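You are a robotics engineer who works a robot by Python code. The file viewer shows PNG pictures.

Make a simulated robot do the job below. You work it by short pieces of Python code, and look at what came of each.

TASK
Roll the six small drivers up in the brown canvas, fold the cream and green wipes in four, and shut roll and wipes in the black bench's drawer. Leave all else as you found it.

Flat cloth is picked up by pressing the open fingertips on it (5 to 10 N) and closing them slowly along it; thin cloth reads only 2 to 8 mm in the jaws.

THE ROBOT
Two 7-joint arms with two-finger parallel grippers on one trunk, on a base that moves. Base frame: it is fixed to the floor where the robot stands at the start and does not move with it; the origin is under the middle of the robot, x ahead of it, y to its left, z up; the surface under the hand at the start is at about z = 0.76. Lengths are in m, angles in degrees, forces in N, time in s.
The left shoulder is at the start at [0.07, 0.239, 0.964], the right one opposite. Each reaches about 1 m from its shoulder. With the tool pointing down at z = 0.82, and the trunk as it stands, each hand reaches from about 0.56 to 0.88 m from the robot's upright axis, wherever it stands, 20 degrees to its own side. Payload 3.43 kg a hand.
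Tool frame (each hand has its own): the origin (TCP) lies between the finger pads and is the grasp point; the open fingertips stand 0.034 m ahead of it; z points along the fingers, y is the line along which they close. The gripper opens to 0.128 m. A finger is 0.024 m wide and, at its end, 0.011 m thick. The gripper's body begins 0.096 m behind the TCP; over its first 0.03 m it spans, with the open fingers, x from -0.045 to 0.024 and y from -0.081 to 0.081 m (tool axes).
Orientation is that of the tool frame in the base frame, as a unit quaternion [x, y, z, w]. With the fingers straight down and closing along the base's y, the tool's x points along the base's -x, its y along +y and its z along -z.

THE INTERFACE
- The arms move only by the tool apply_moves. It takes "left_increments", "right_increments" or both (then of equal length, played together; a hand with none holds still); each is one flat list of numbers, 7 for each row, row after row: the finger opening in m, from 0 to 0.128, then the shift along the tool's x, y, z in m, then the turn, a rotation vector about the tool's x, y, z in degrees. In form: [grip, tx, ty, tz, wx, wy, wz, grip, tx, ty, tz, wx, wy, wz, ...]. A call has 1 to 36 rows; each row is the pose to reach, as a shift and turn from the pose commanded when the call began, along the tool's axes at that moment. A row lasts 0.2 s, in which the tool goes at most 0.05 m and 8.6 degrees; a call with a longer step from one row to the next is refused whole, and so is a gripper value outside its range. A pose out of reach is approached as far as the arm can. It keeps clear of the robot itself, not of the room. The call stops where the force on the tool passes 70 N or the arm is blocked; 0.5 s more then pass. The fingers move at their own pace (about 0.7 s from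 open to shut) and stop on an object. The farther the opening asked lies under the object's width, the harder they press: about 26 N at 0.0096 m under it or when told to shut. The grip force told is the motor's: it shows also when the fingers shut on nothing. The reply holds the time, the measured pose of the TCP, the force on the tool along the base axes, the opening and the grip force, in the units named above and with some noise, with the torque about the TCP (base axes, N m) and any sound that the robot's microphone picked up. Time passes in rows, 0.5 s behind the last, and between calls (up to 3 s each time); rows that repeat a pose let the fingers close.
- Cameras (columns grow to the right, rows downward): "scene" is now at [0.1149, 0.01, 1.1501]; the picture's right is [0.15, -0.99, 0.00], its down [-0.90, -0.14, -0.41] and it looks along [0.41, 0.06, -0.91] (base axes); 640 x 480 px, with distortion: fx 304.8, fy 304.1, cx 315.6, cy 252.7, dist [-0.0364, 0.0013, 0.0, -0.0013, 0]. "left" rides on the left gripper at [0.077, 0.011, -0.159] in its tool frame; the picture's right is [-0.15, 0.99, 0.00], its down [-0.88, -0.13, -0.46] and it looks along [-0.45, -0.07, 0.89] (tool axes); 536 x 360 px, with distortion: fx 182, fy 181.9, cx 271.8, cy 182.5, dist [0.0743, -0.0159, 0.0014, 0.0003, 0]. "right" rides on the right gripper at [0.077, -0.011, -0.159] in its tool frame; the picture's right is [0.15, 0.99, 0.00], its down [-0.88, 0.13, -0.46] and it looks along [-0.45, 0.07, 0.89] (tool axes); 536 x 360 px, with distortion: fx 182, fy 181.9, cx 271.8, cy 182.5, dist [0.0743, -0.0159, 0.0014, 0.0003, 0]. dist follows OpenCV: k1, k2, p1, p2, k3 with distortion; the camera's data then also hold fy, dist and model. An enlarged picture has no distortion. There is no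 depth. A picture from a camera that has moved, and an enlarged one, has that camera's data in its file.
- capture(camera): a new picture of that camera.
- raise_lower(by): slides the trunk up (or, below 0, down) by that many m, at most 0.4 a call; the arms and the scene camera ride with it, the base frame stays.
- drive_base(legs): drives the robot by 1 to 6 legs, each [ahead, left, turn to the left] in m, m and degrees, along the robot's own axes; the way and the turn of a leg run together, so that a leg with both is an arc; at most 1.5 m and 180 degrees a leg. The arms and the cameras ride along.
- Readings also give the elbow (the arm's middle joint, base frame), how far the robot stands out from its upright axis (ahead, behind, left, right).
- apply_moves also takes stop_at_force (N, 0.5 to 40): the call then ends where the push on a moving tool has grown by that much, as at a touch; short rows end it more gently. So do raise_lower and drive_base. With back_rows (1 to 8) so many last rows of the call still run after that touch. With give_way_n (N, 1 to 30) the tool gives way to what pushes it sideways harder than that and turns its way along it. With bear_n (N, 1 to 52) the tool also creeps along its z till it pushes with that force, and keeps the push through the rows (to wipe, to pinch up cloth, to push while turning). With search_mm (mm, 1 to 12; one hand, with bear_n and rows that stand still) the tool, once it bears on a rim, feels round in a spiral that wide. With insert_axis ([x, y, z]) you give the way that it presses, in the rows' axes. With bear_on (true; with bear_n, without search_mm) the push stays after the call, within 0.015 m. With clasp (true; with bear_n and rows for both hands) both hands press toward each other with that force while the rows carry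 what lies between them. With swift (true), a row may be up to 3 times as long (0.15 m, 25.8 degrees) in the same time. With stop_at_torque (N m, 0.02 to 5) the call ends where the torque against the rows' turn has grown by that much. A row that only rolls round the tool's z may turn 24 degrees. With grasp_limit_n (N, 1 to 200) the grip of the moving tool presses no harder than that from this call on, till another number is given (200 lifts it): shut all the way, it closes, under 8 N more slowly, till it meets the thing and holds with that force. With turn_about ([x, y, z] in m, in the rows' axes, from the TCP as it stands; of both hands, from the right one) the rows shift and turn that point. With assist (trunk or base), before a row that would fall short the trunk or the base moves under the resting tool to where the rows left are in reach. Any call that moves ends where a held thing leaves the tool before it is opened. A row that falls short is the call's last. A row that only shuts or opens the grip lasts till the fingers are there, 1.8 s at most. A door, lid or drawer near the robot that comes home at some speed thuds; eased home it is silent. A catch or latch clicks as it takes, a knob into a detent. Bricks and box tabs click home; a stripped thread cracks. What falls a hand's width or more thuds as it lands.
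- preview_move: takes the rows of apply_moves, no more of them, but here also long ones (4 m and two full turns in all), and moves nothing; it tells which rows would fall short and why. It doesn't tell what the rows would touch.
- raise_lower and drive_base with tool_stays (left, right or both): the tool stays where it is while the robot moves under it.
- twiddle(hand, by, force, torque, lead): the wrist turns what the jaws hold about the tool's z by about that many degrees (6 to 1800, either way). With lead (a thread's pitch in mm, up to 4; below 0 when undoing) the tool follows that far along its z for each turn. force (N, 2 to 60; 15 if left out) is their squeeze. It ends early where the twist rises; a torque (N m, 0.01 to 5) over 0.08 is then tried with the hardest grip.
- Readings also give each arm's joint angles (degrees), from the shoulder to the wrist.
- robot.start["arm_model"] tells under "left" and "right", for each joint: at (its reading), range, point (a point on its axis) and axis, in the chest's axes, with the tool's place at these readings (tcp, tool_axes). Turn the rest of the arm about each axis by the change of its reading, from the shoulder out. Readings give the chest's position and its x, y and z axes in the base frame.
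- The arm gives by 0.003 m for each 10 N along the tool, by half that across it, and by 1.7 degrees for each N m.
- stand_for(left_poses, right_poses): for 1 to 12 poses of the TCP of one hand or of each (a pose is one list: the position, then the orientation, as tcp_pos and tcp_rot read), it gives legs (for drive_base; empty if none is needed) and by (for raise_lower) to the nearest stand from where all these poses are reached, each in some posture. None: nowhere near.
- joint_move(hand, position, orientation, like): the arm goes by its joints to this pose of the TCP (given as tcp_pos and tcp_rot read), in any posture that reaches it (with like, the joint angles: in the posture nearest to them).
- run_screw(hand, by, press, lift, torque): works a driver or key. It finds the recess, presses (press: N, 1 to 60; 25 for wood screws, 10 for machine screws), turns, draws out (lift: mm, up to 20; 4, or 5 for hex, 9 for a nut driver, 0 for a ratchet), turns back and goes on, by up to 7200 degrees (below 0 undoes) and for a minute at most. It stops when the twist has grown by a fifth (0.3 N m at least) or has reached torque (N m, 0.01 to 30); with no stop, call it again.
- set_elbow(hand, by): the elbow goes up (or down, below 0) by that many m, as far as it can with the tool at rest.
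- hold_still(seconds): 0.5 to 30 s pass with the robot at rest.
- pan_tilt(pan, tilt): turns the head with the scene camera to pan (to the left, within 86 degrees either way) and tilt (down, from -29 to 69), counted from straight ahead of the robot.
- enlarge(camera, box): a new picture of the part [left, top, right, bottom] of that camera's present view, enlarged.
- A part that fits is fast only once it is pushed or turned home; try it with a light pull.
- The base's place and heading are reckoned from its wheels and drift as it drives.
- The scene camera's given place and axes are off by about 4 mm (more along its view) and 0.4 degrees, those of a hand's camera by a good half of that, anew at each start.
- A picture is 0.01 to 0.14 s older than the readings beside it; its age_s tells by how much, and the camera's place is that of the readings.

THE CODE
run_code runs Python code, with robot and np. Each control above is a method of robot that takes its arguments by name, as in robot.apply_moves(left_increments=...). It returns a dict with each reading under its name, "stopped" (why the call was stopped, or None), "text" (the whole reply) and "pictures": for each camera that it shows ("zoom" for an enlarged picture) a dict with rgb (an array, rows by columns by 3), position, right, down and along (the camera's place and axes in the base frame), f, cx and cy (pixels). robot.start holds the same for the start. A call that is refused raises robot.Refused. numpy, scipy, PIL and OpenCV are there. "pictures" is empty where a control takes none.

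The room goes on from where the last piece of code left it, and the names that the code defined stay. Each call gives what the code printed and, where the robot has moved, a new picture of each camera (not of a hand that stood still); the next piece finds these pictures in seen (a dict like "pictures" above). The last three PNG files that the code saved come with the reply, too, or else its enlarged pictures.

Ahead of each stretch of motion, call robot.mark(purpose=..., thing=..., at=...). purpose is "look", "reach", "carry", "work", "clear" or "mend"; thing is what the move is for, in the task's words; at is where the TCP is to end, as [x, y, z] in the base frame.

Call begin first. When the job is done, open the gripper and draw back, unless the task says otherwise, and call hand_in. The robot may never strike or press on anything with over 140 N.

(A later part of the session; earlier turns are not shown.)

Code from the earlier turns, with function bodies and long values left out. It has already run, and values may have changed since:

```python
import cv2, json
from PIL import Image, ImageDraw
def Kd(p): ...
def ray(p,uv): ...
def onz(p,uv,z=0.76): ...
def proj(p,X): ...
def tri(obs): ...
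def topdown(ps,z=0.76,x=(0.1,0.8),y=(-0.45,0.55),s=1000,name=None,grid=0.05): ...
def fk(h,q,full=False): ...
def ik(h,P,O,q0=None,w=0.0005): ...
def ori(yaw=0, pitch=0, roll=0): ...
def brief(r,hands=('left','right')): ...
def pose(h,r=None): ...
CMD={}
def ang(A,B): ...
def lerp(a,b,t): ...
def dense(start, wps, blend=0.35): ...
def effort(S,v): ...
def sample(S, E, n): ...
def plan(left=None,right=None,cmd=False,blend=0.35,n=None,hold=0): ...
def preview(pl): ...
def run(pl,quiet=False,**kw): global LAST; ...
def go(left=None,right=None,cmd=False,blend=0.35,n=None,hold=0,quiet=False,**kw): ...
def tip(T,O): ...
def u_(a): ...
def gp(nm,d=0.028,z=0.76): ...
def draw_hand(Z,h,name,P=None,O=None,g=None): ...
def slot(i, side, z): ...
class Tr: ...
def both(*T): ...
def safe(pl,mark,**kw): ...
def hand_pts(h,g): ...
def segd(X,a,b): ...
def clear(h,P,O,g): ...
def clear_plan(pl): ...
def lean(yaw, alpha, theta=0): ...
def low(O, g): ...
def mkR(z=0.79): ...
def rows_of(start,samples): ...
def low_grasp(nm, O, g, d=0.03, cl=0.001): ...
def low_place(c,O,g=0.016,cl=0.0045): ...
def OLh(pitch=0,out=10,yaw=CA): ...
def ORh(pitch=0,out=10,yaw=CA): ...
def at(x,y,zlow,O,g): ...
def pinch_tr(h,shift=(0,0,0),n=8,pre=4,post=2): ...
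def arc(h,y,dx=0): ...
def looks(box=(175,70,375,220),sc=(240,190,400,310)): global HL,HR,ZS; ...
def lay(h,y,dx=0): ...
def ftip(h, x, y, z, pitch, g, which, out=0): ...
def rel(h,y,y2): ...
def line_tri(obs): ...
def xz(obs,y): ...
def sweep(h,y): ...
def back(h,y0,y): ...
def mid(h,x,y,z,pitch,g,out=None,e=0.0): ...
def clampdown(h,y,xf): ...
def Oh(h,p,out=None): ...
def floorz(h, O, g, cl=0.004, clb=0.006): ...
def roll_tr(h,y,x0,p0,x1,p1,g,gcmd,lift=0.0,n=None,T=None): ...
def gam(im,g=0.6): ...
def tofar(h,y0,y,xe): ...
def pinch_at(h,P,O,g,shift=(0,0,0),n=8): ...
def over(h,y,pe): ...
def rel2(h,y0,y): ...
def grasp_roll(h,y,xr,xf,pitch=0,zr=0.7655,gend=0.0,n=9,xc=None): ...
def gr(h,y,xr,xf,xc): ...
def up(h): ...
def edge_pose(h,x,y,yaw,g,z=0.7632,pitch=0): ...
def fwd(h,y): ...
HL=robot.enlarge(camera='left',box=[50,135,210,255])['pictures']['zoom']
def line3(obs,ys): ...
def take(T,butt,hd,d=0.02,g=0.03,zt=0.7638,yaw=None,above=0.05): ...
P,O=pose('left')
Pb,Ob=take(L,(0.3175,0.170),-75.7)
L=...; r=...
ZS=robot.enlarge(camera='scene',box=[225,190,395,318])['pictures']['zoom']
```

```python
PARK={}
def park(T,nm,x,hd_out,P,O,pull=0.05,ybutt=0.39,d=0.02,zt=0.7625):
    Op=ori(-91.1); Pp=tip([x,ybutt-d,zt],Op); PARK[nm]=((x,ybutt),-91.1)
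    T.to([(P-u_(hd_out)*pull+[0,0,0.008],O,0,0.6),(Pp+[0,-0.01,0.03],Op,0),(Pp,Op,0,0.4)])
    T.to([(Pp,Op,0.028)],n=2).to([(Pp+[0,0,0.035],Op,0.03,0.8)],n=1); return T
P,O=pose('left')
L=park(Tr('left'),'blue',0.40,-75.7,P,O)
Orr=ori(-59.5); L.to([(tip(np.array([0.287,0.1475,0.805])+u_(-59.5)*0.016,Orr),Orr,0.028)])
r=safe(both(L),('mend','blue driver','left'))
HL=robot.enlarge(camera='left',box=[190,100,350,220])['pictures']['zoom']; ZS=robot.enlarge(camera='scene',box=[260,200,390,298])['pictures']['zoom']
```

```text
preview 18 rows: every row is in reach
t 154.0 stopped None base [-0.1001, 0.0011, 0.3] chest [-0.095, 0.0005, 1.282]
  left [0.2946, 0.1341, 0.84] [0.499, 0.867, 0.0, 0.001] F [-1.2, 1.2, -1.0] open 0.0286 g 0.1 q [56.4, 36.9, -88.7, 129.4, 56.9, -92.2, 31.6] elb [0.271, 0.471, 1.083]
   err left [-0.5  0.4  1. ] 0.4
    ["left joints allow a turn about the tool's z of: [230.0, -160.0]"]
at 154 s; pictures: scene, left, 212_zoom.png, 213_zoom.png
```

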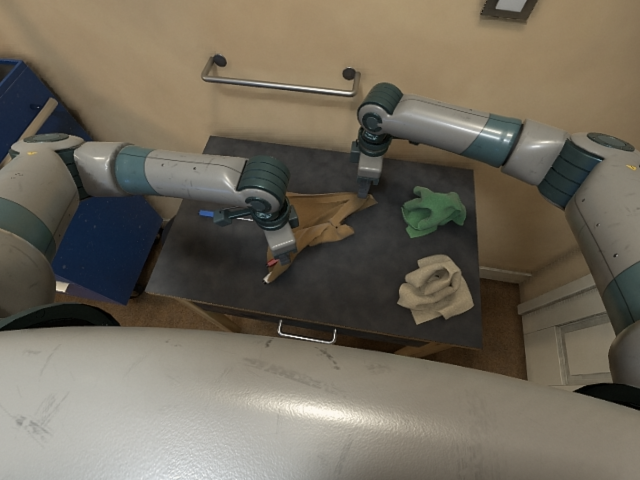

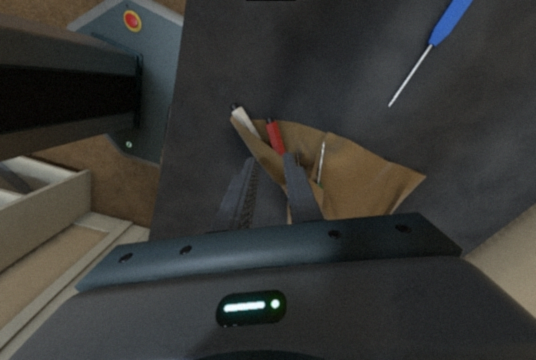

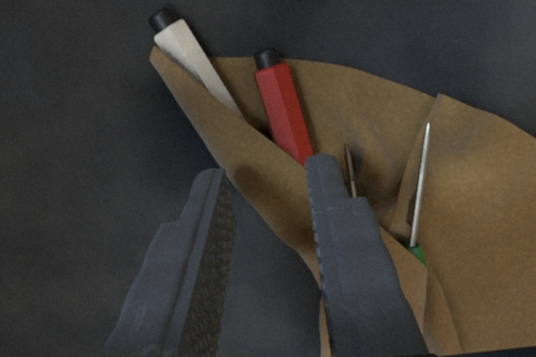

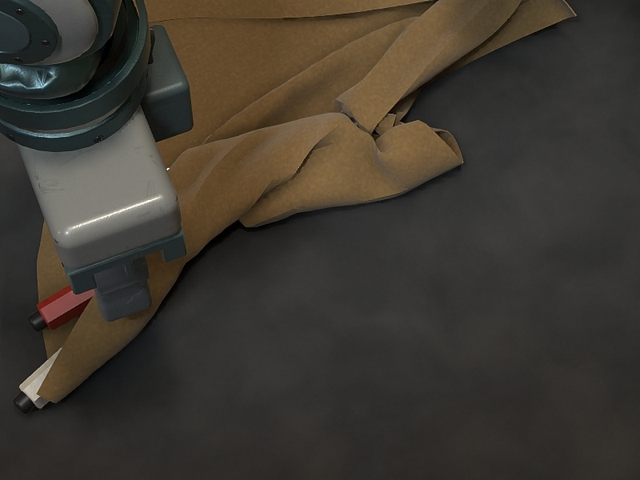

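```python
def bh(p,a,b,z=0.767):
    X=onz(p,[a,b],z); return X[0][:2].round(4),round(float(np.degrees(np.arctan2(*(X[1]-X[0])[1::-1]))),1)
w=bh(HL,(158,12),(236,125)); rd=bh(HL,(263,52),(296,150)); print(w,rd,onz(ZS,[(17,405),(31,323)],0.767))
L=Tr('left'); O=ori(rd[1]); Pb=tip(np.r_[rd[0],0.7636]+u_(rd[1])*0.018,O)
L.to([(Pb+[0,0,0.022],O,0.026),(Pb,O,0.026,0.4)]).to([(Pb,O,0)],n=1).wait(1)
robot.mark(purpose='mend',thing='red driver',at=list(map(float,Pb)))
r=run(both(L))
if 0.012<r['left_opening']<0.0156:
    r=run(both(Tr('left').to([(Pb-u_(rd[1])*0.075+[0,0,0.003],O,0,0.35)])))
ZS=robot.enlarge(camera='scene',box=[225,190,395,318])['pictures']['zoom']
```

```text
(array([0.2309, 0.1732]), -35.1) (array([0.2744, 0.1746]), -49.1) [[0.23   0.1728 0.767 ]
 [0.274  0.1756 0.767 ]]
t 156.2 stopped None base [-0.1001, 0.0011, 0.3] chest [-0.0979, 0.0003, 1.2835]
  left [0.2873, 0.1608, 0.8089] [0.413, 0.911, -0.005, 0.004] F [-3.6, 4.5, 32.8] open 0.0089 g 13.9 q [52.0, 41.1, -88.8, 128.0, 52.6, -88.2, 38.0] elb [0.24, 0.497, 1.072]
   err left [ 1.1 -0.2 11.3] 0.8
    ["left joints allow a turn about the tool's z of: [240.0, -160.0]"]
at 156 s; pictures: scene, left, 216_zoom.png
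```

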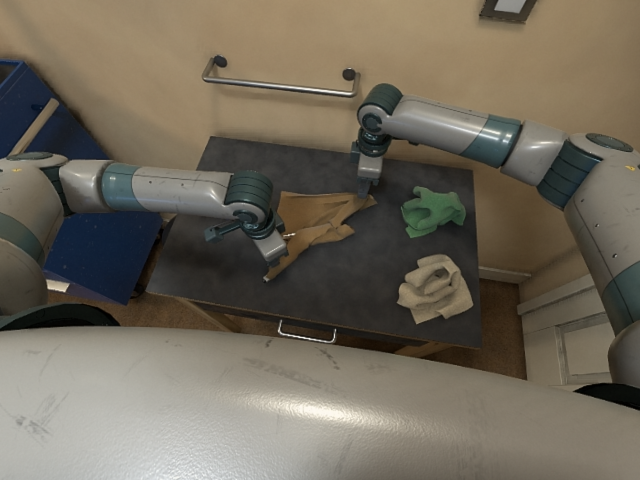

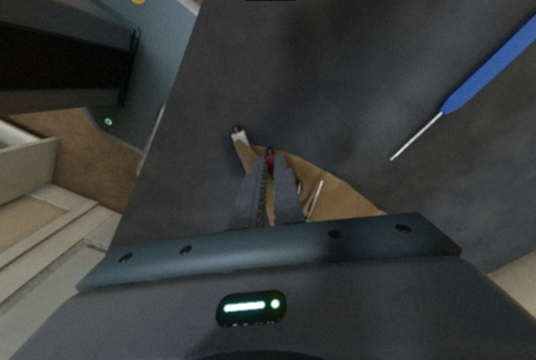

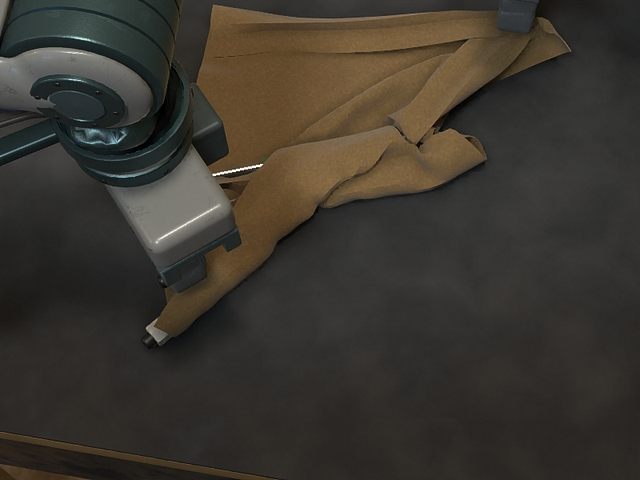

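```python
P,O=CMD['left']; Ow=ori(-37)
L=Tr('left',cmd=True).to([(P+[0,0,0.014],O,0.02)],n=1).to([(P+[0,0,0.035],O,0.026,0.6),(tip([0.238,0.168,0.795],Ow),Ow,0.028,0.7)])
r=safe(both(L),('mend','white driver','left'))
HL=robot.enlarge(camera='left',box=[190,100,350,220])['pictures']['zoom']; ZS=robot.enlarge(camera='scene',box=[240,200,370,298])['pictures']['zoom']
```

```text
preview 4 rows: every row is in reach
t 160.2 stopped None base [-0.1001, 0.0011, 0.3] chest [-0.0953, 0.0007, 1.2834]
  left [0.2379, 0.1681, 0.8285] [0.318, 0.948, -0.001, 0.001] F [-0.9, 0.4, -0.3] open 0.0289 g 0.1 q [48.2, 42.6, -87.2, 137.3, 50.1, -94.5, 55.0] elb [0.221, 0.506, 1.06]
   err left [-0.1  0.1 -0.5] 0.2
    ["left joints allow a turn about the tool's z of: [260.0, -130.0]"]
at 160 s; pictures: scene, left, 220_zoom.png, 221_zoom.png
```

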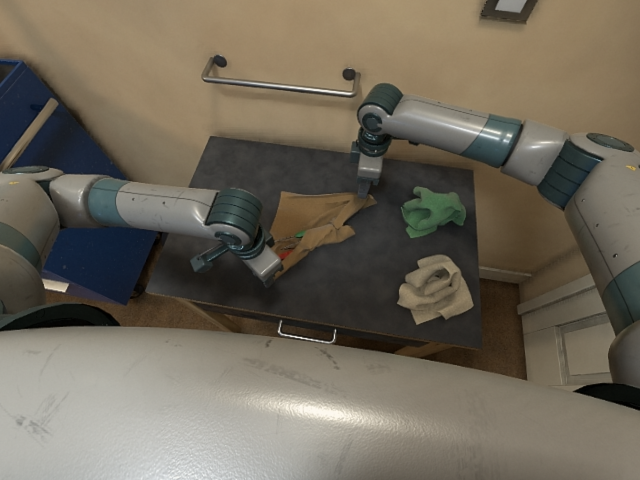

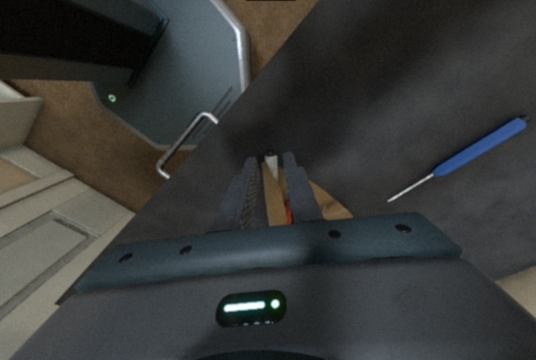

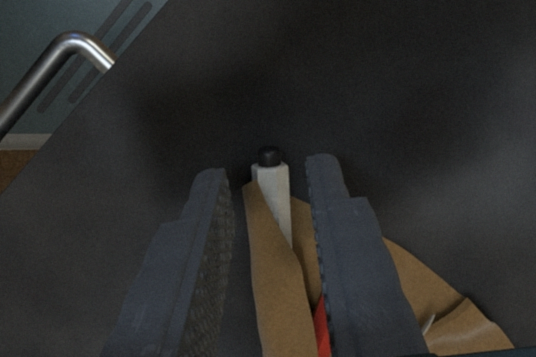

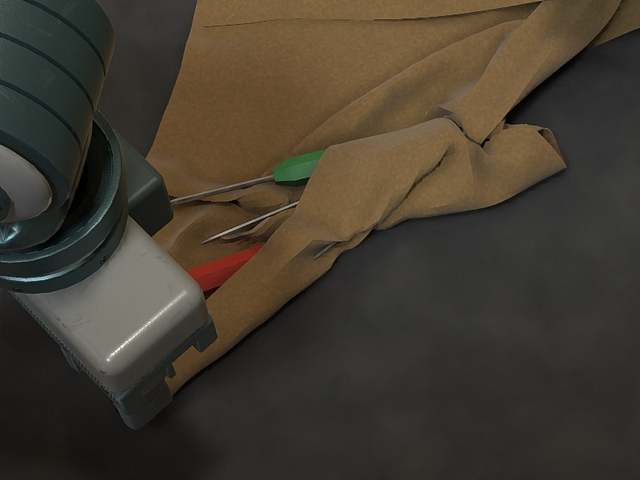

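```python
w=bh(HL,(268,150),(279,240)); print(w, onz(HL,[(253,181)],0.773))
O=ori(w[1]); Pb=tip(np.r_[w[0],0.7625]+u_(w[1])*0.002,O)
robot.mark(purpose='mend',thing='white driver',at=list(map(float,Pb)))
r=run(both(Tr('left').to([(Pb+[0,0,0.018],O,0.027),(Pb,O,0.027)],n=4)),stop_at_force=4)
if not r['stopped']:
    r=run(both(Tr('left').to([(Pb,O,0)],n=1).wait(1).to([(Pb-u_(w[1])*0.06+[0,0,0.001],O,0,0.3)])))
HL=robot.enlarge(camera='left',box=[190,120,350,240])['pictures']['zoom']
ZS=robot.enlarge(camera='scene',box=[225,190,395,318])['pictures']['zoom']
```

```text
(array([0.2308, 0.172 ]), -39.0) [[0.2343 0.1595 0.773 ]]
t 162.0 stopped None base [-0.1001, 0.0011, 0.3] chest [-0.0954, 0.0009, 1.2821]
  left [0.2319, 0.1706, 0.797] [0.331, 0.944, -0.002, -0.001] F [-0.2, 0.6, 0.3] open 0.0289 g 0.0 q [46.5, 43.0, -90.2, 134.6, 46.3, -90.9, 52.5] elb [0.212, 0.508, 1.051]
   err left [-0.5 -0.1  0.5] 0.4
    ["left joints allow a turn about the tool's z of: [260.0, -150.0]"]
t 164.0 stopped None base [-0.1001, 0.0011, 0.3] chest [-0.0958, 0.0012, 1.2822]
  left [0.1867, 0.2088, 0.7974] [0.335, 0.942, 0.0, -0.001] F [0.0, 0.1, 0.0] open 0.0146 g 12.4 q [42.8, 49.5, -92.4, 140.9, 40.9, -90.2, 52.7] elb [0.173, 0.545, 1.059]
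   err left [ 1.   0.3 -0.1] 0.2
    ["left joints allow a turn about the tool's z of: [260.0, -150.0]"]
at 164 s; pictures: scene, left, 225_zoom.png, 226_zoom.png
```

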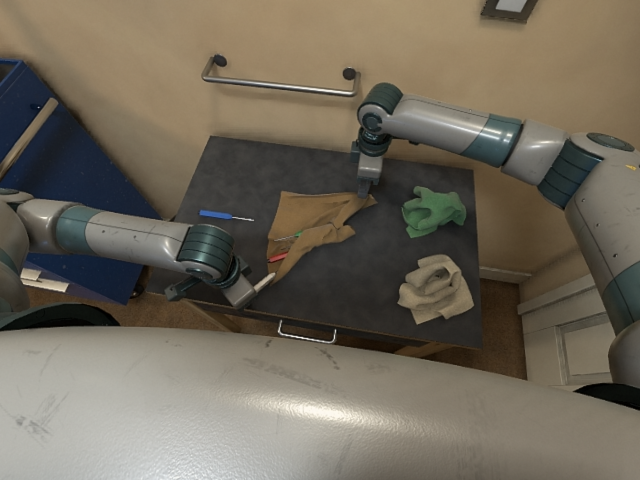

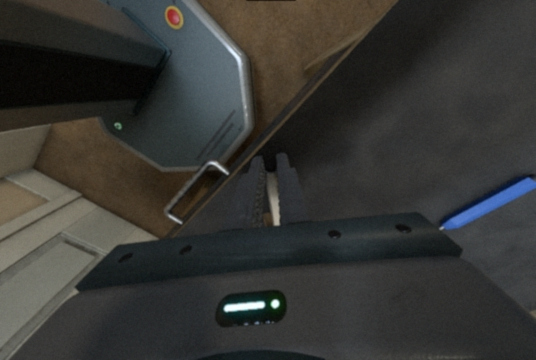

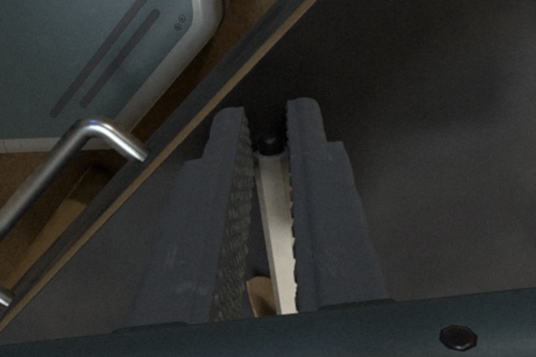

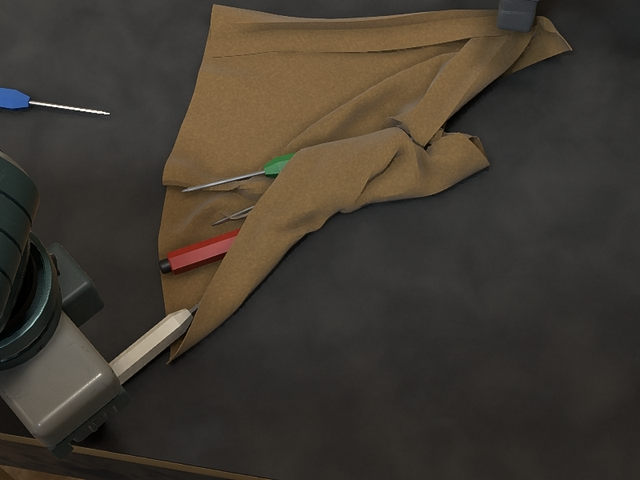

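```python
rd=bh(ZS,(161,268),(235,241),0.768); print(rd)
Op=ori(-91.1); Pp=tip([0.25,0.388,0.763],Op); PARK['white']=((0.25,0.39),-91.1)
L=Tr('left').to([(tip([0.19,0.28,0.765],ori(-60)),ori(-60),0,0.6),(Pp+[-0.01,-0.02,0.003],ori(-85),0,0.6),(Pp,Op,0,0.4)])
L.to([(Pp,Op,0.028)],n=2).to([(Pp+[0,0,0.035],Op,0.03,0.8)],n=1)
O=ori(rd[1]); L.to([(tip(np.r_[rd[0],0.795]+u_(rd[1])*0.016,O),O,0.028)])
r=safe(both(L),('mend','white driver','left'))
HL=robot.enlarge(camera='left',box=[190,110,350,230])['pictures']['zoom']; ZS=robot.enlarge(camera='scene',box=[260,200,390,298])['pictures']['zoom']
```

```text
(array([0.2856, 0.1744]), -59.0)
preview 23 rows: every row is in reach
t 172.3 stopped None base [-0.1001, 0.0011, 0.3] chest [-0.0951, 0.0007, 1.2833]
  left [0.2934, 0.1604, 0.8288] [0.493, 0.87, 0.003, -0.001] F [-0.2, 0.9, -0.2] open 0.0281 g 0.1 q [57.3, 40.6, -91.7, 129.4, 56.0, -88.6, 30.5] elb [0.26, 0.494, 1.095]
   err left [-0.4 -0.3 -0.2] 0.4
    ["left joints allow a turn about the tool's z of: [230.0, -160.0]"]
at 172 s; pictures: scene, left, 230_zoom.png, 231_zoom.png
```

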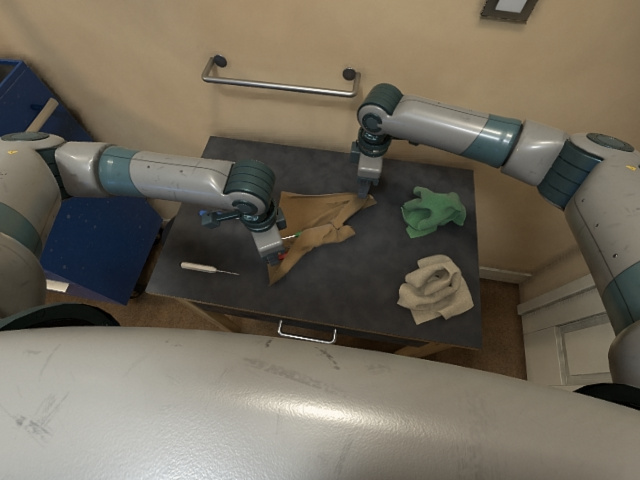

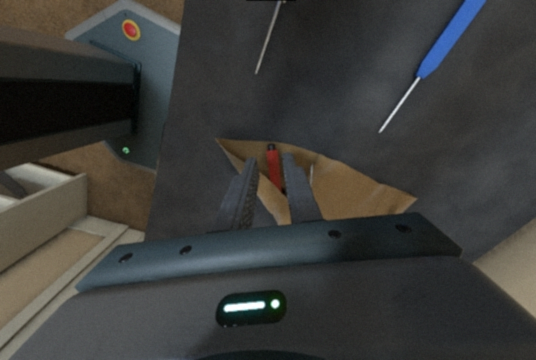

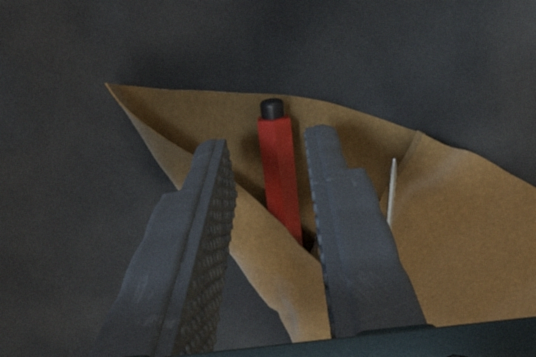

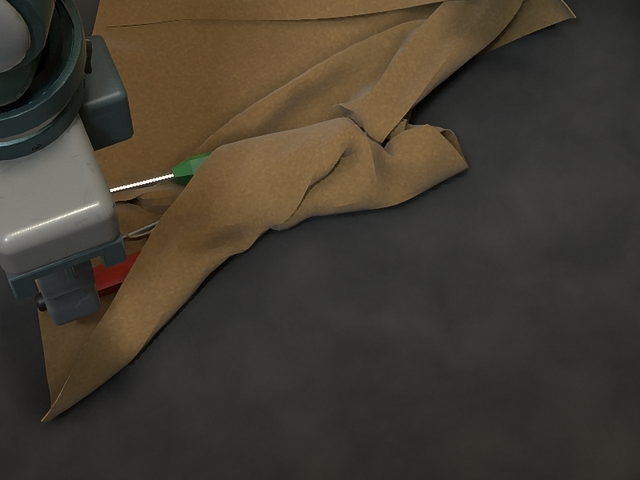

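```python
rd=bh(HL,(271,103),(287,220),0.768); print(rd)
O=ori(rd[1]); Pb=tip(np.r_[rd[0],0.7637]+u_(rd[1])*0.016,O)
robot.mark(purpose='mend',thing='red driver',at=list(map(float,Pb)))
r=run(both(Tr('left').to([(Pb+[0,0,0.018],O,0.027),(Pb,O,0.027)],n=4)),stop_at_force=4,quiet=True)
if not r['stopped']:
    r=run(both(Tr('left').to([(Pb,O,0)],n=1).wait(1).to([(Pb-u_(rd[1])*0.10+[0,0,0.002],O,0,0.35)])))
else: brief(r)
ZS=robot.enlarge(camera='scene',box=[225,190,395,318])['pictures']['zoom']
```

```text
(array([0.2868, 0.1749]), -59.9)
t 176.8 stopped None base [-0.1001, 0.0011, 0.3] chest [-0.0955, 0.0013, 1.2832]
  left [0.2452, 0.2479, 0.7997] [0.5, 0.866, 0.0, -0.001] F [0.1, -0.6, -0.6] open 0.0146 g 13.8 q [52.4, 54.7, -95.5, 134.3, 48.5, -80.7, 24.2] elb [0.184, 0.571, 1.114]
   err left [ 0.5  0.3 -0. ] 0.2
    ["left joints allow a turn about the tool's z of: [220.0, -180.0]"]
at 177 s; pictures: scene, left, 235_zoom.png
```

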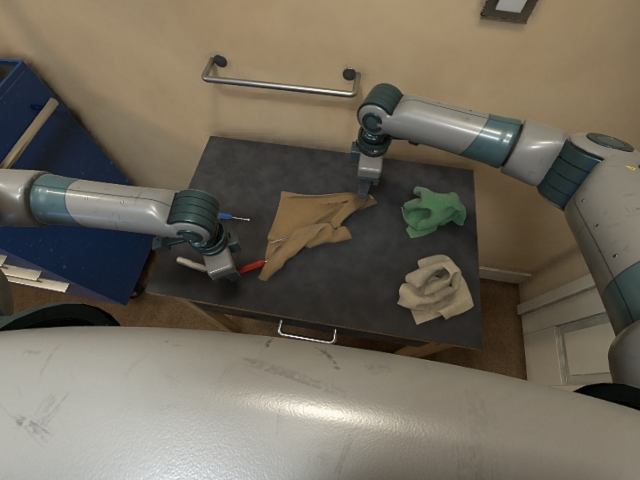

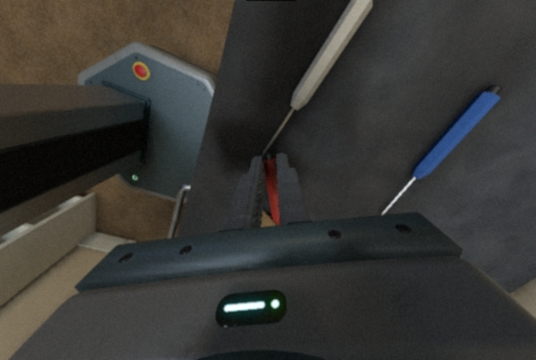

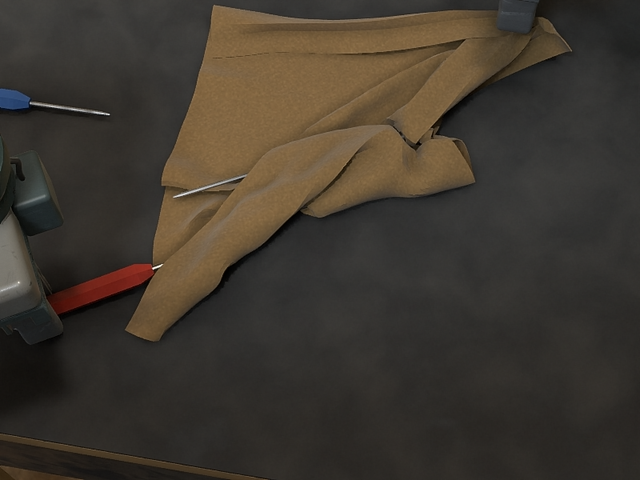

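```python
P,O=pose('left'); Op=ori(-91.1); Pp=tip([0.335,0.374,0.7625],Op); PARK['red']=((0.335,0.39),-91.1)
L=Tr('left').to([(P+[-0.004,0.008,0.02],O,0,0.5),(tip([0.24,0.32,0.79],ori(-62)),ori(-62),0,0.6),(Pp+[-0.005,0,0.028],Op,0,0.8),(Pp,Op,0,0.4)])
L.to([(Pp,Op,0.028)],n=2).to([(Pp+[0,0,0.035],Op,0.03,0.8),(tip([0.29,0.24,0.82],Op),Op,0.03)])
r=safe(both(L),('mend','red driver','left'))
ZS=robot.enlarge(camera='scene',box=[240,180,390,292])['pictures']['zoom']
HR=robot.enlarge(camera='right',box=[270,120,420,260])['pictures']['zoom']
```

```text
preview 17 rows: every row is in reach
t 181.0 stopped None base [-0.1001, 0.0011, 0.3] chest [-0.0953, 0.0013, 1.2829]
  left [0.2895, 0.2399, 0.8542] [0.713, 0.701, 0.002, 0.001] F [-0.8, 0.7, -0.8] open 0.0286 g 0.1 q [63.4, 53.3, -95.8, 134.1, 59.0, -82.3, -7.3] elb [0.219, 0.564, 1.154]
   err left [-0.5 -0.1  0.2] 0.3
    ["left joints allow a turn about the tool's z of: [180.0, -190.0]"]
at 181 s; pictures: scene, left, 239_zoom.png, 240_zoom.png
```

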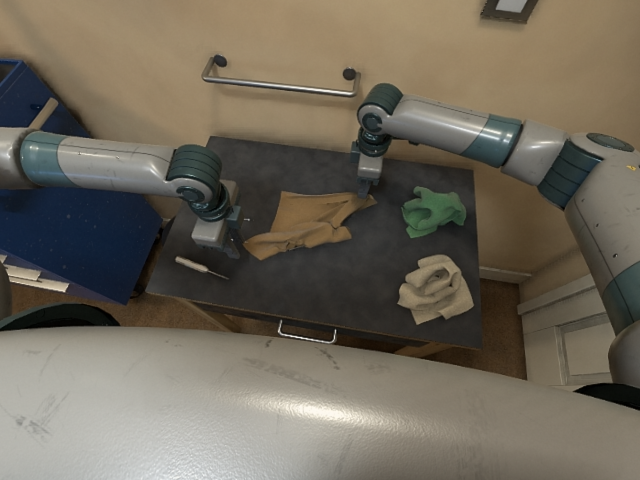

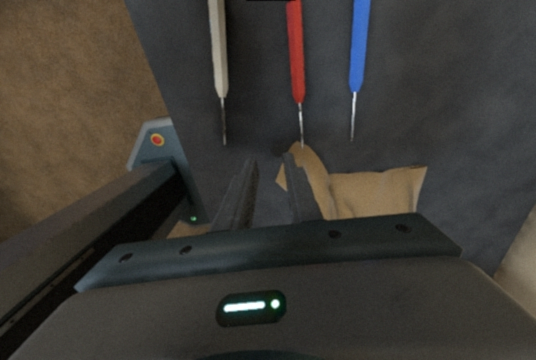

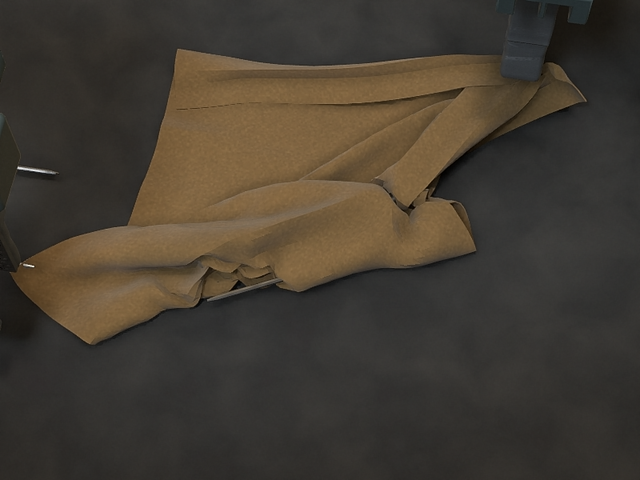

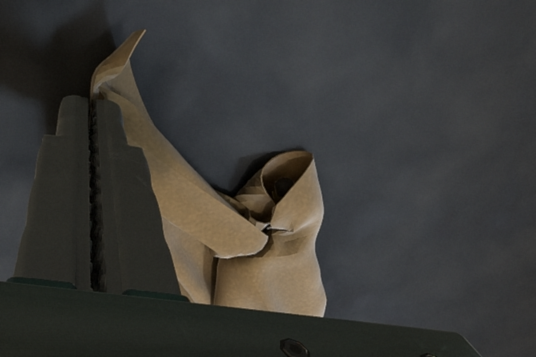

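```python
o=topdown(ZS,z=0.766,x=(0.24,0.54),y=(-0.12,0.27),s=2500,name='a.png',grid=0.02)
I=np.array(Image.open('a.png')); Image.fromarray(gam(I,0.7)).save('a.png')
a=robot.enlarge(camera='scene',box=[240,215,320,275])['pictures']['zoom']; Image.fromarray(gam(a['rgb'])).save('b.png')
HL=robot.enlarge(camera='left',box=[260,125,420,230])['pictures']['zoom']; Image.fromarray(gam(HL['rgb'])).save('c.png')
```

```text
at 181 s; pictures: a.png, b.png, c.png
```

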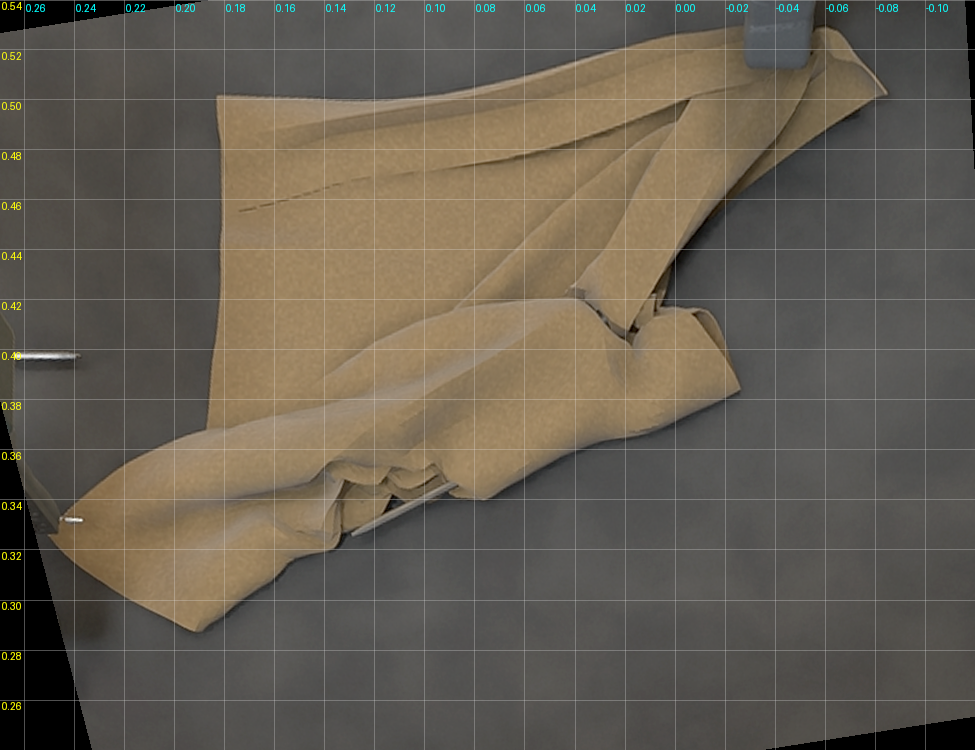

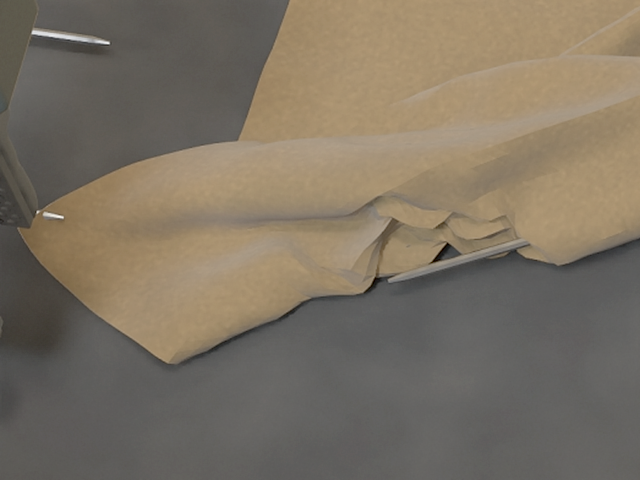

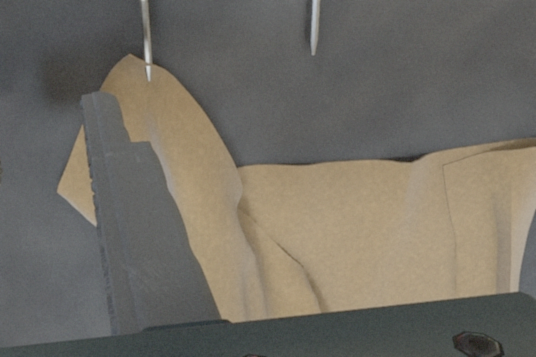

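```python
Op=ori(-91.1); Pp=tip([0.322,0.211,0.7635],Op)
robot.mark(purpose='mend',thing='brown canvas',at=list(map(float,Pp)))
r=run(both(Tr('left').to([(Pp+[0,0,0.025],Op,0.03),(Pp,Op,0.03,0.4)])),quiet=True,grasp_limit_n=12)
r=run(both(pinch_tr('left',pre=3,n=6,post=1)),bear_n=6)
L=Tr('left').to([(tip([0.315,0.208,0.80],Op),Op,0,0.5),(tip([0.27,0.195,0.815],Op),Op,0,0.5)])
r=run(both(L))
ZS=robot.enlarge(camera='scene',box=[240,180,390,292])['pictures']['zoom']
```

```text
t 185.2 stopped None base [-0.1001, 0.0011, 0.3] chest [-0.0958, 0.0007, 1.2828]
  left [0.3223, 0.211, 0.7956] [0.714, 0.7, -0.001, 0.002] F [-1.0, 0.3, 7.0] open 0.0022 g 13.4 q [59.5, 46.6, -96.5, 122.9, 55.9, -78.3, -10.2] elb [0.241, 0.529, 1.119]
   err left [-0.1  0.5 -1.9] 0.4
    ["left joints allow a turn about the tool's z of: [180.0, -210.0]"]
t 186.7 stopped None base [-0.1001, 0.0011, 0.3] chest [-0.0952, 0.0009, 1.2829]
  left [0.2704, 0.1947, 0.8463] [0.714, 0.7, 0.002, -0.002] F [-0.6, -0.6, -1.1] open 0.0019 g 13.2 q [60.6, 46.4, -95.5, 135.5, 56.5, -86.6, -0.2] elb [0.245, 0.528, 1.1239]
   err left [ 0.4 -0.3 -2.7] 0.3
    ["left joints allow a turn about the tool's z of: [190.0, -190.0]"]
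at 187 s; pictures: scene, left, 247_zoom.png
```

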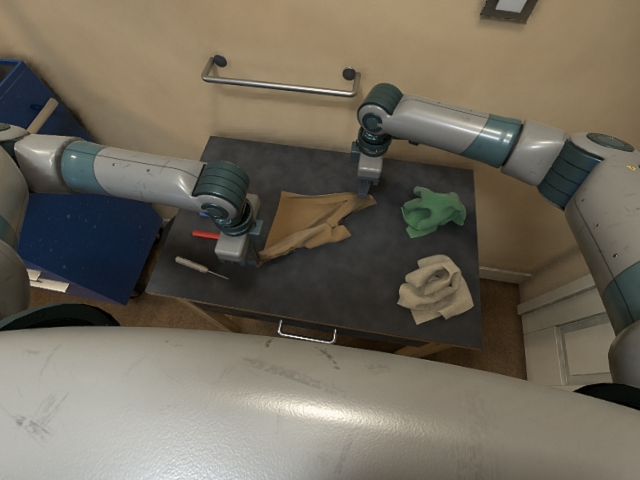

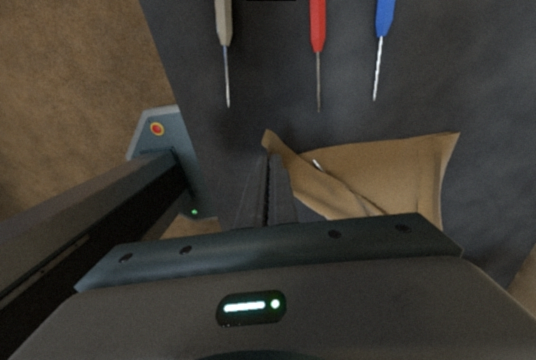

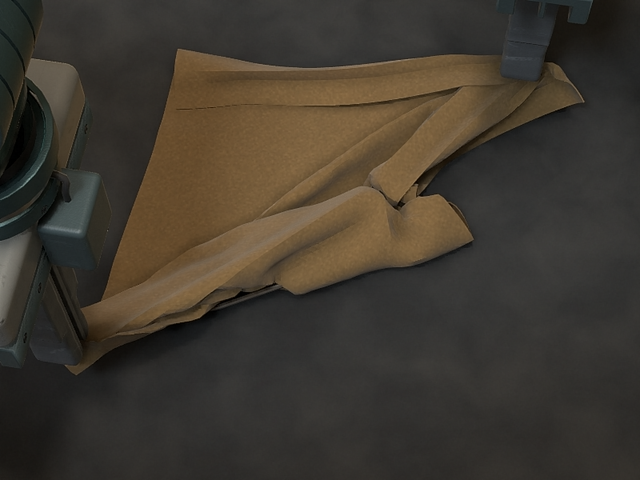

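```python
Op=ori(-91.1)
L=Tr('left').to([(tip([0.20,0.20,0.80],Op),Op,0)],n=14)
r=run(both(L),stop_at_force=4); print(r['right_force'],r['right_opening'])
ZS=robot.enlarge(camera='scene',box=[230,180,390,300])['pictures']['zoom']
```

```text
t 188.7 stopped stopped in row 7 (left hand): the force on the tool changed by as much as was asked; the commanded pose now lies on the row's line, as far along as the tool got base [-0.1001, 0.0011, 0.3] chest [-0.0951, 0.0009, 1.2829]
  left [0.2472, 0.1954, 0.8422] [0.714, 0.7, 0.001, 0.002] F [2.3, -1.3, -0.8] open 0.0019 g 13.7 q [58.6, 47.0, -96.3, 138.5, 53.4, -87.3, 2.4] elb [0.236, 0.531, 1.115]
   err left [47.2 -4.6  8.2] 0.3
    ["left joints allow a turn about the tool's z of: [200.0, -190.0]", "stopped in row 7 (left hand): the force on the tool changed by as much as was asked; the commanded pose now lies on the row's line, as far along as the tool got"]
[2.0, -1.8, 0.4] 0.0019
at 189 s; pictures: scene, left, 250_zoom.png
```

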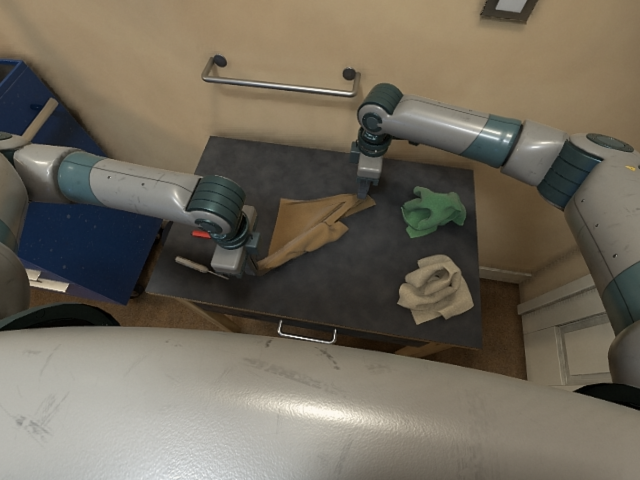

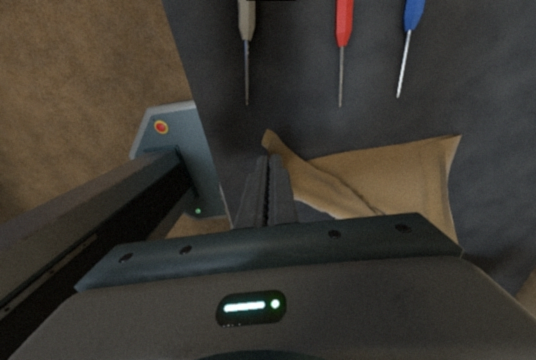

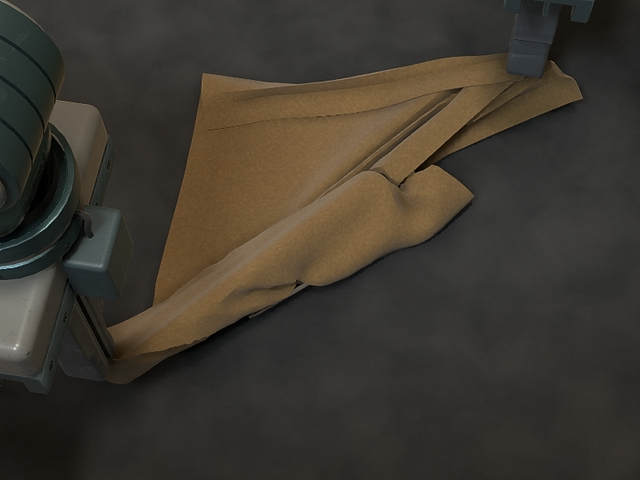

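```python
a=robot.enlarge(camera='scene',box=[305,200,365,245])['pictures']['zoom']; Image.fromarray(gam(a['rgb'])).save('a.png')
HR=robot.enlarge(camera='right',box=[285,140,375,240])['pictures']['zoom']; Image.fromarray(cv2.resize(gam(HR['rgb']),None,fx=2,fy=2,interpolation=cv2.INTER_CUBIC)).save('b.png')
```

```text
at 189 s; pictures: a.png, b.png
```

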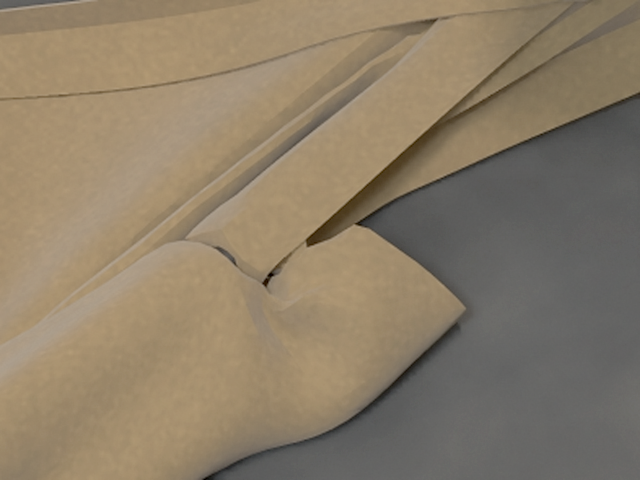

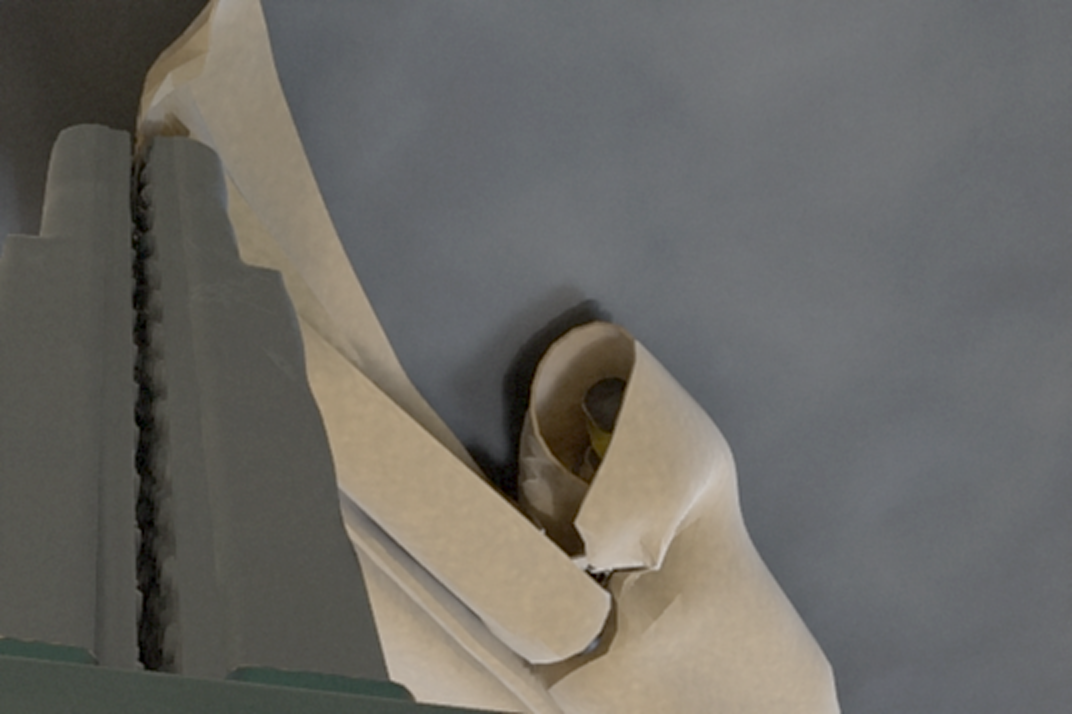

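```python
P,O=pose('left')
L=Tr('left').to([(P+[-0.045,0.02,-0.004],O,0)],n=14)
r=run(both(L),stop_at_force=6); print(r['right_force'],r['right_opening'])
ZS=robot.enlarge(camera='scene',box=[230,180,390,300])['pictures']['zoom']
a=robot.enlarge(camera='scene',box=[300,200,360,245])['pictures']['zoom']
```

```text
t 190.7 stopped stopped in row 7 (left hand): the force on the tool changed by as much as was asked; the commanded pose now lies on the row's line, as far along as the tool got base [-0.1001, 0.0011, 0.3] chest [-0.0951, 0.0009, 1.2829]
  left [0.2339, 0.2015, 0.8415] [0.711, 0.703, -0.001, 0.003] F [3.9, -3.9, -0.2] open 0.0019 g 13.2 q [57.4, 48.3, -96.7, 140.4, 51.8, -87.4, 3.4] elb [0.227, 0.538, 1.113]
   err left [ 31.7 -13.9   3.3] 0.5
    ["left joints allow a turn about the tool's z of: [200.0, -190.0]", "stopped in row 7 (left hand): the force on the tool changed by as much as was asked; the commanded pose now lies on the row's line, as far along as the tool got"]
[-0.3, 0.1, 0.5] 0.0019
at 191 s; pictures: scene, right, left, 255_zoom.png, 256_zoom.png
```

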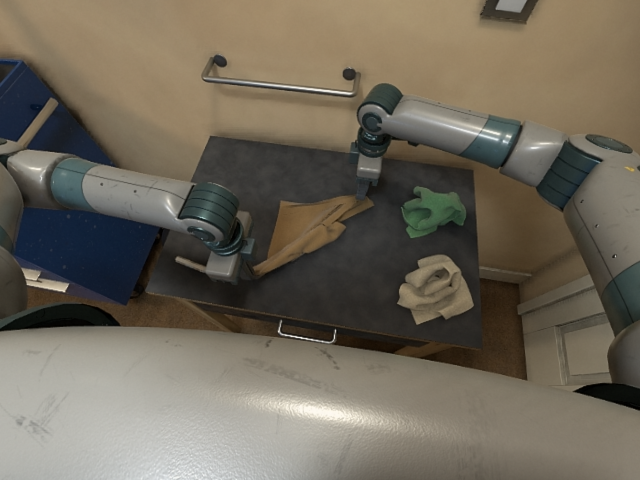

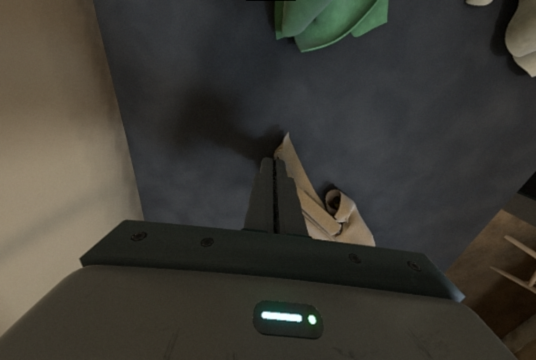

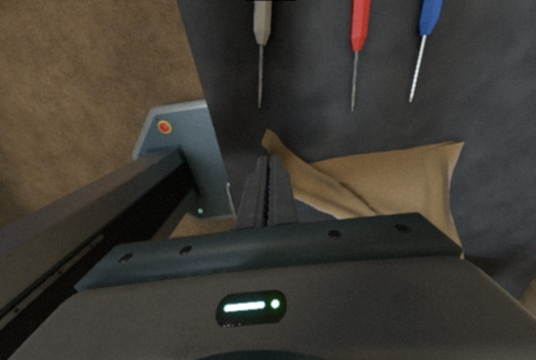

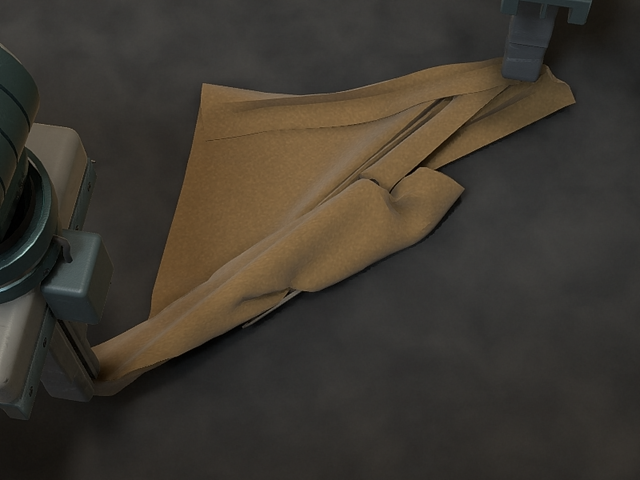

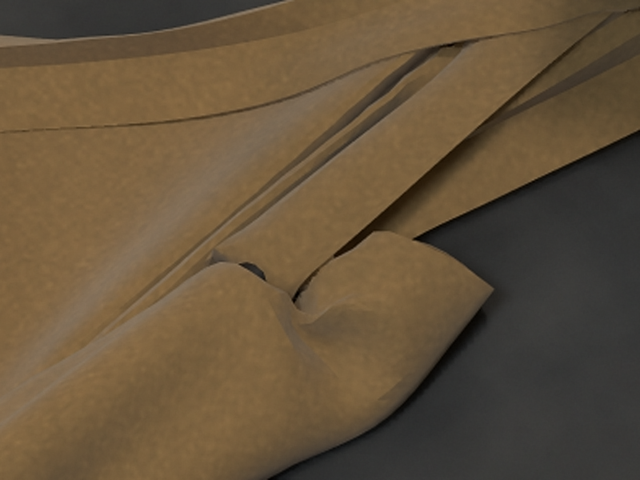

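```python
Pl,Ol=pose('left'); Pr,Or=pose('right')
L=Tr('left').to([(Pl+[0.02,-0.015,0.005],Ol,0)],n=2).wait(3).to([(tip([0.30,0.15,0.90],Op),Op,0,0.5),(tip([0.35,0.11,0.985],Op),Op,0,0.4)])
Rr=Tr('right').wait(2).to([(Pr,Or,0.035)],n=2).to([(Pr+[0,-0.01,0.035],Or,0.035,0.7),mid('right',0.42,-0.10,0.86,0,0.035,25)])
pl=both(L,Rr); clear_plan(pl)
r=safe(pl,('mend','brown canvas','left'))
ZS=robot.enlarge(camera='scene',box=[230,160,400,290])['pictures']['zoom']
HR=robot.enlarge(camera='right',box=[170,110,370,240])['pictures']['zoom']
```

```text
clear left {'wall': 0.2736, 'rail': 0.2274, 'table': 0.0499}
 clear right {'wall': 0.1229, 'rail': 0.0489, 'table': 0.0325}
 hand-hand 0.178
preview 17 rows: every row is in reach
t 198.5 stopped None base [-0.1001, 0.0011, 0.3] chest [-0.0951, -0.0005, 1.2829]
  left [0.3494, 0.1083, 1.0179] [0.717, 0.697, -0.002, -0.004] F [-0.1, -0.5, -0.4] open 0.0019 g 13.0 q [78.5, 32.5, -81.2, 128.4, 84.2, -98.1, 2.9] elb [0.341, 0.443, 1.213]
  right [0.4207, -0.1159, 0.8909] [-0.684, 0.698, 0.146, 0.155] F [3.9, -4.3, -0.9] open 0.0348 g 0.0 q [58.3, 44.0, -76.4, 114.3, 74.6, -67.8, -23.1] elb [0.256, -0.513, 1.116]
   err left [-0.6 -1.7 -1.1] 0.7
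   err right [ 1.  -1.5  0.1] 0.7
    ["left joints allow a turn about the tool's z of: [170.0, -170.0]", "right joints allow a turn about the tool's z of: [200.0, -150.0]"]
at 199 s; pictures: scene, right, left, 260_zoom.png, 261_zoom.png
```

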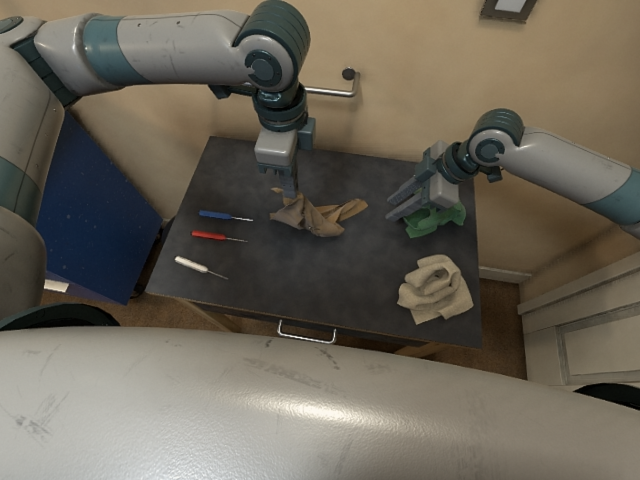

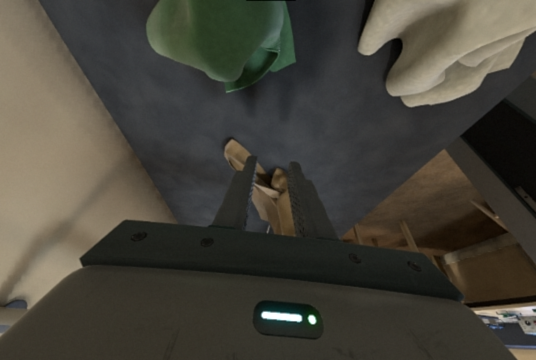

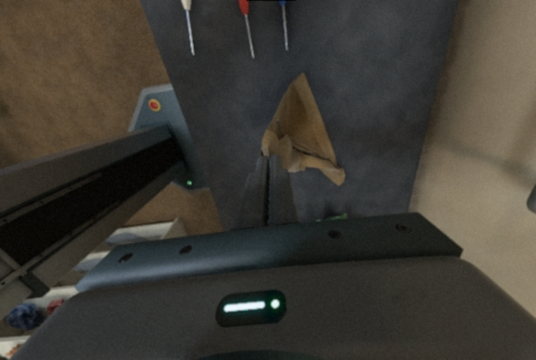

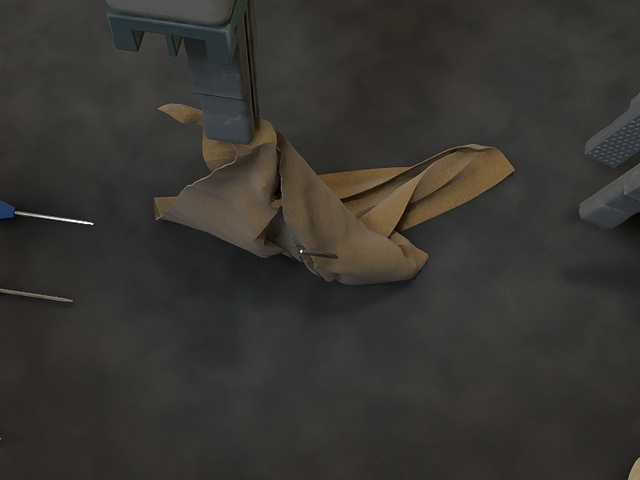

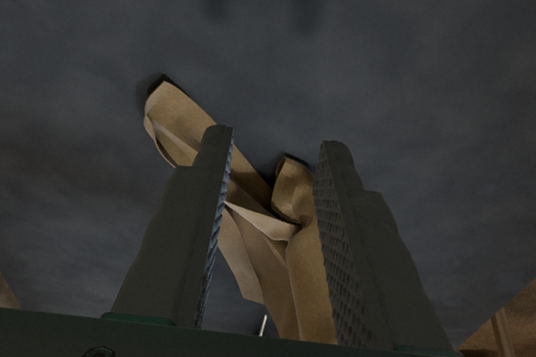

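```python
Pl,Ol=pose('left')
L=Tr('left').to([(Pl+[0.01,-0.02,0.07],Ol,0,0.25)]).wait(2)
r=safe(both(L),('mend','brown canvas','left'))
ZS=robot.enlarge(camera='scene',box=[250,160,380,258])['pictures']['zoom']
HR=robot.enlarge(camera='right',box=[200,120,350,240])['pictures']['zoom']
Image.fromarray(gam(ZS['rgb'])).save('a.png'); Image.fromarray(gam(HR['rgb'],0.5)).save('b.png')
```

```text
preview 10 rows: every row is in reach
t 203.8 stopped None base [-0.1001, 0.0011, 0.3] chest [-0.0951, -0.0006, 1.2829]
  left [0.359, 0.0879, 1.0876] [0.717, 0.697, -0.002, -0.004] F [0.2, 0.3, -0.6] open 0.0019 g 13.2 q [88.7, 29.4, -81.0, 125.3, 94.2, -97.6, 4.3] elb [0.358, 0.423, 1.28]
   err left [-0.4 -0.4 -0.3] 0.0
    ["left joints allow a turn about the tool's z of: [170.0, -170.0]"]
at 204 s; pictures: scene, left, a.png, b.png
```

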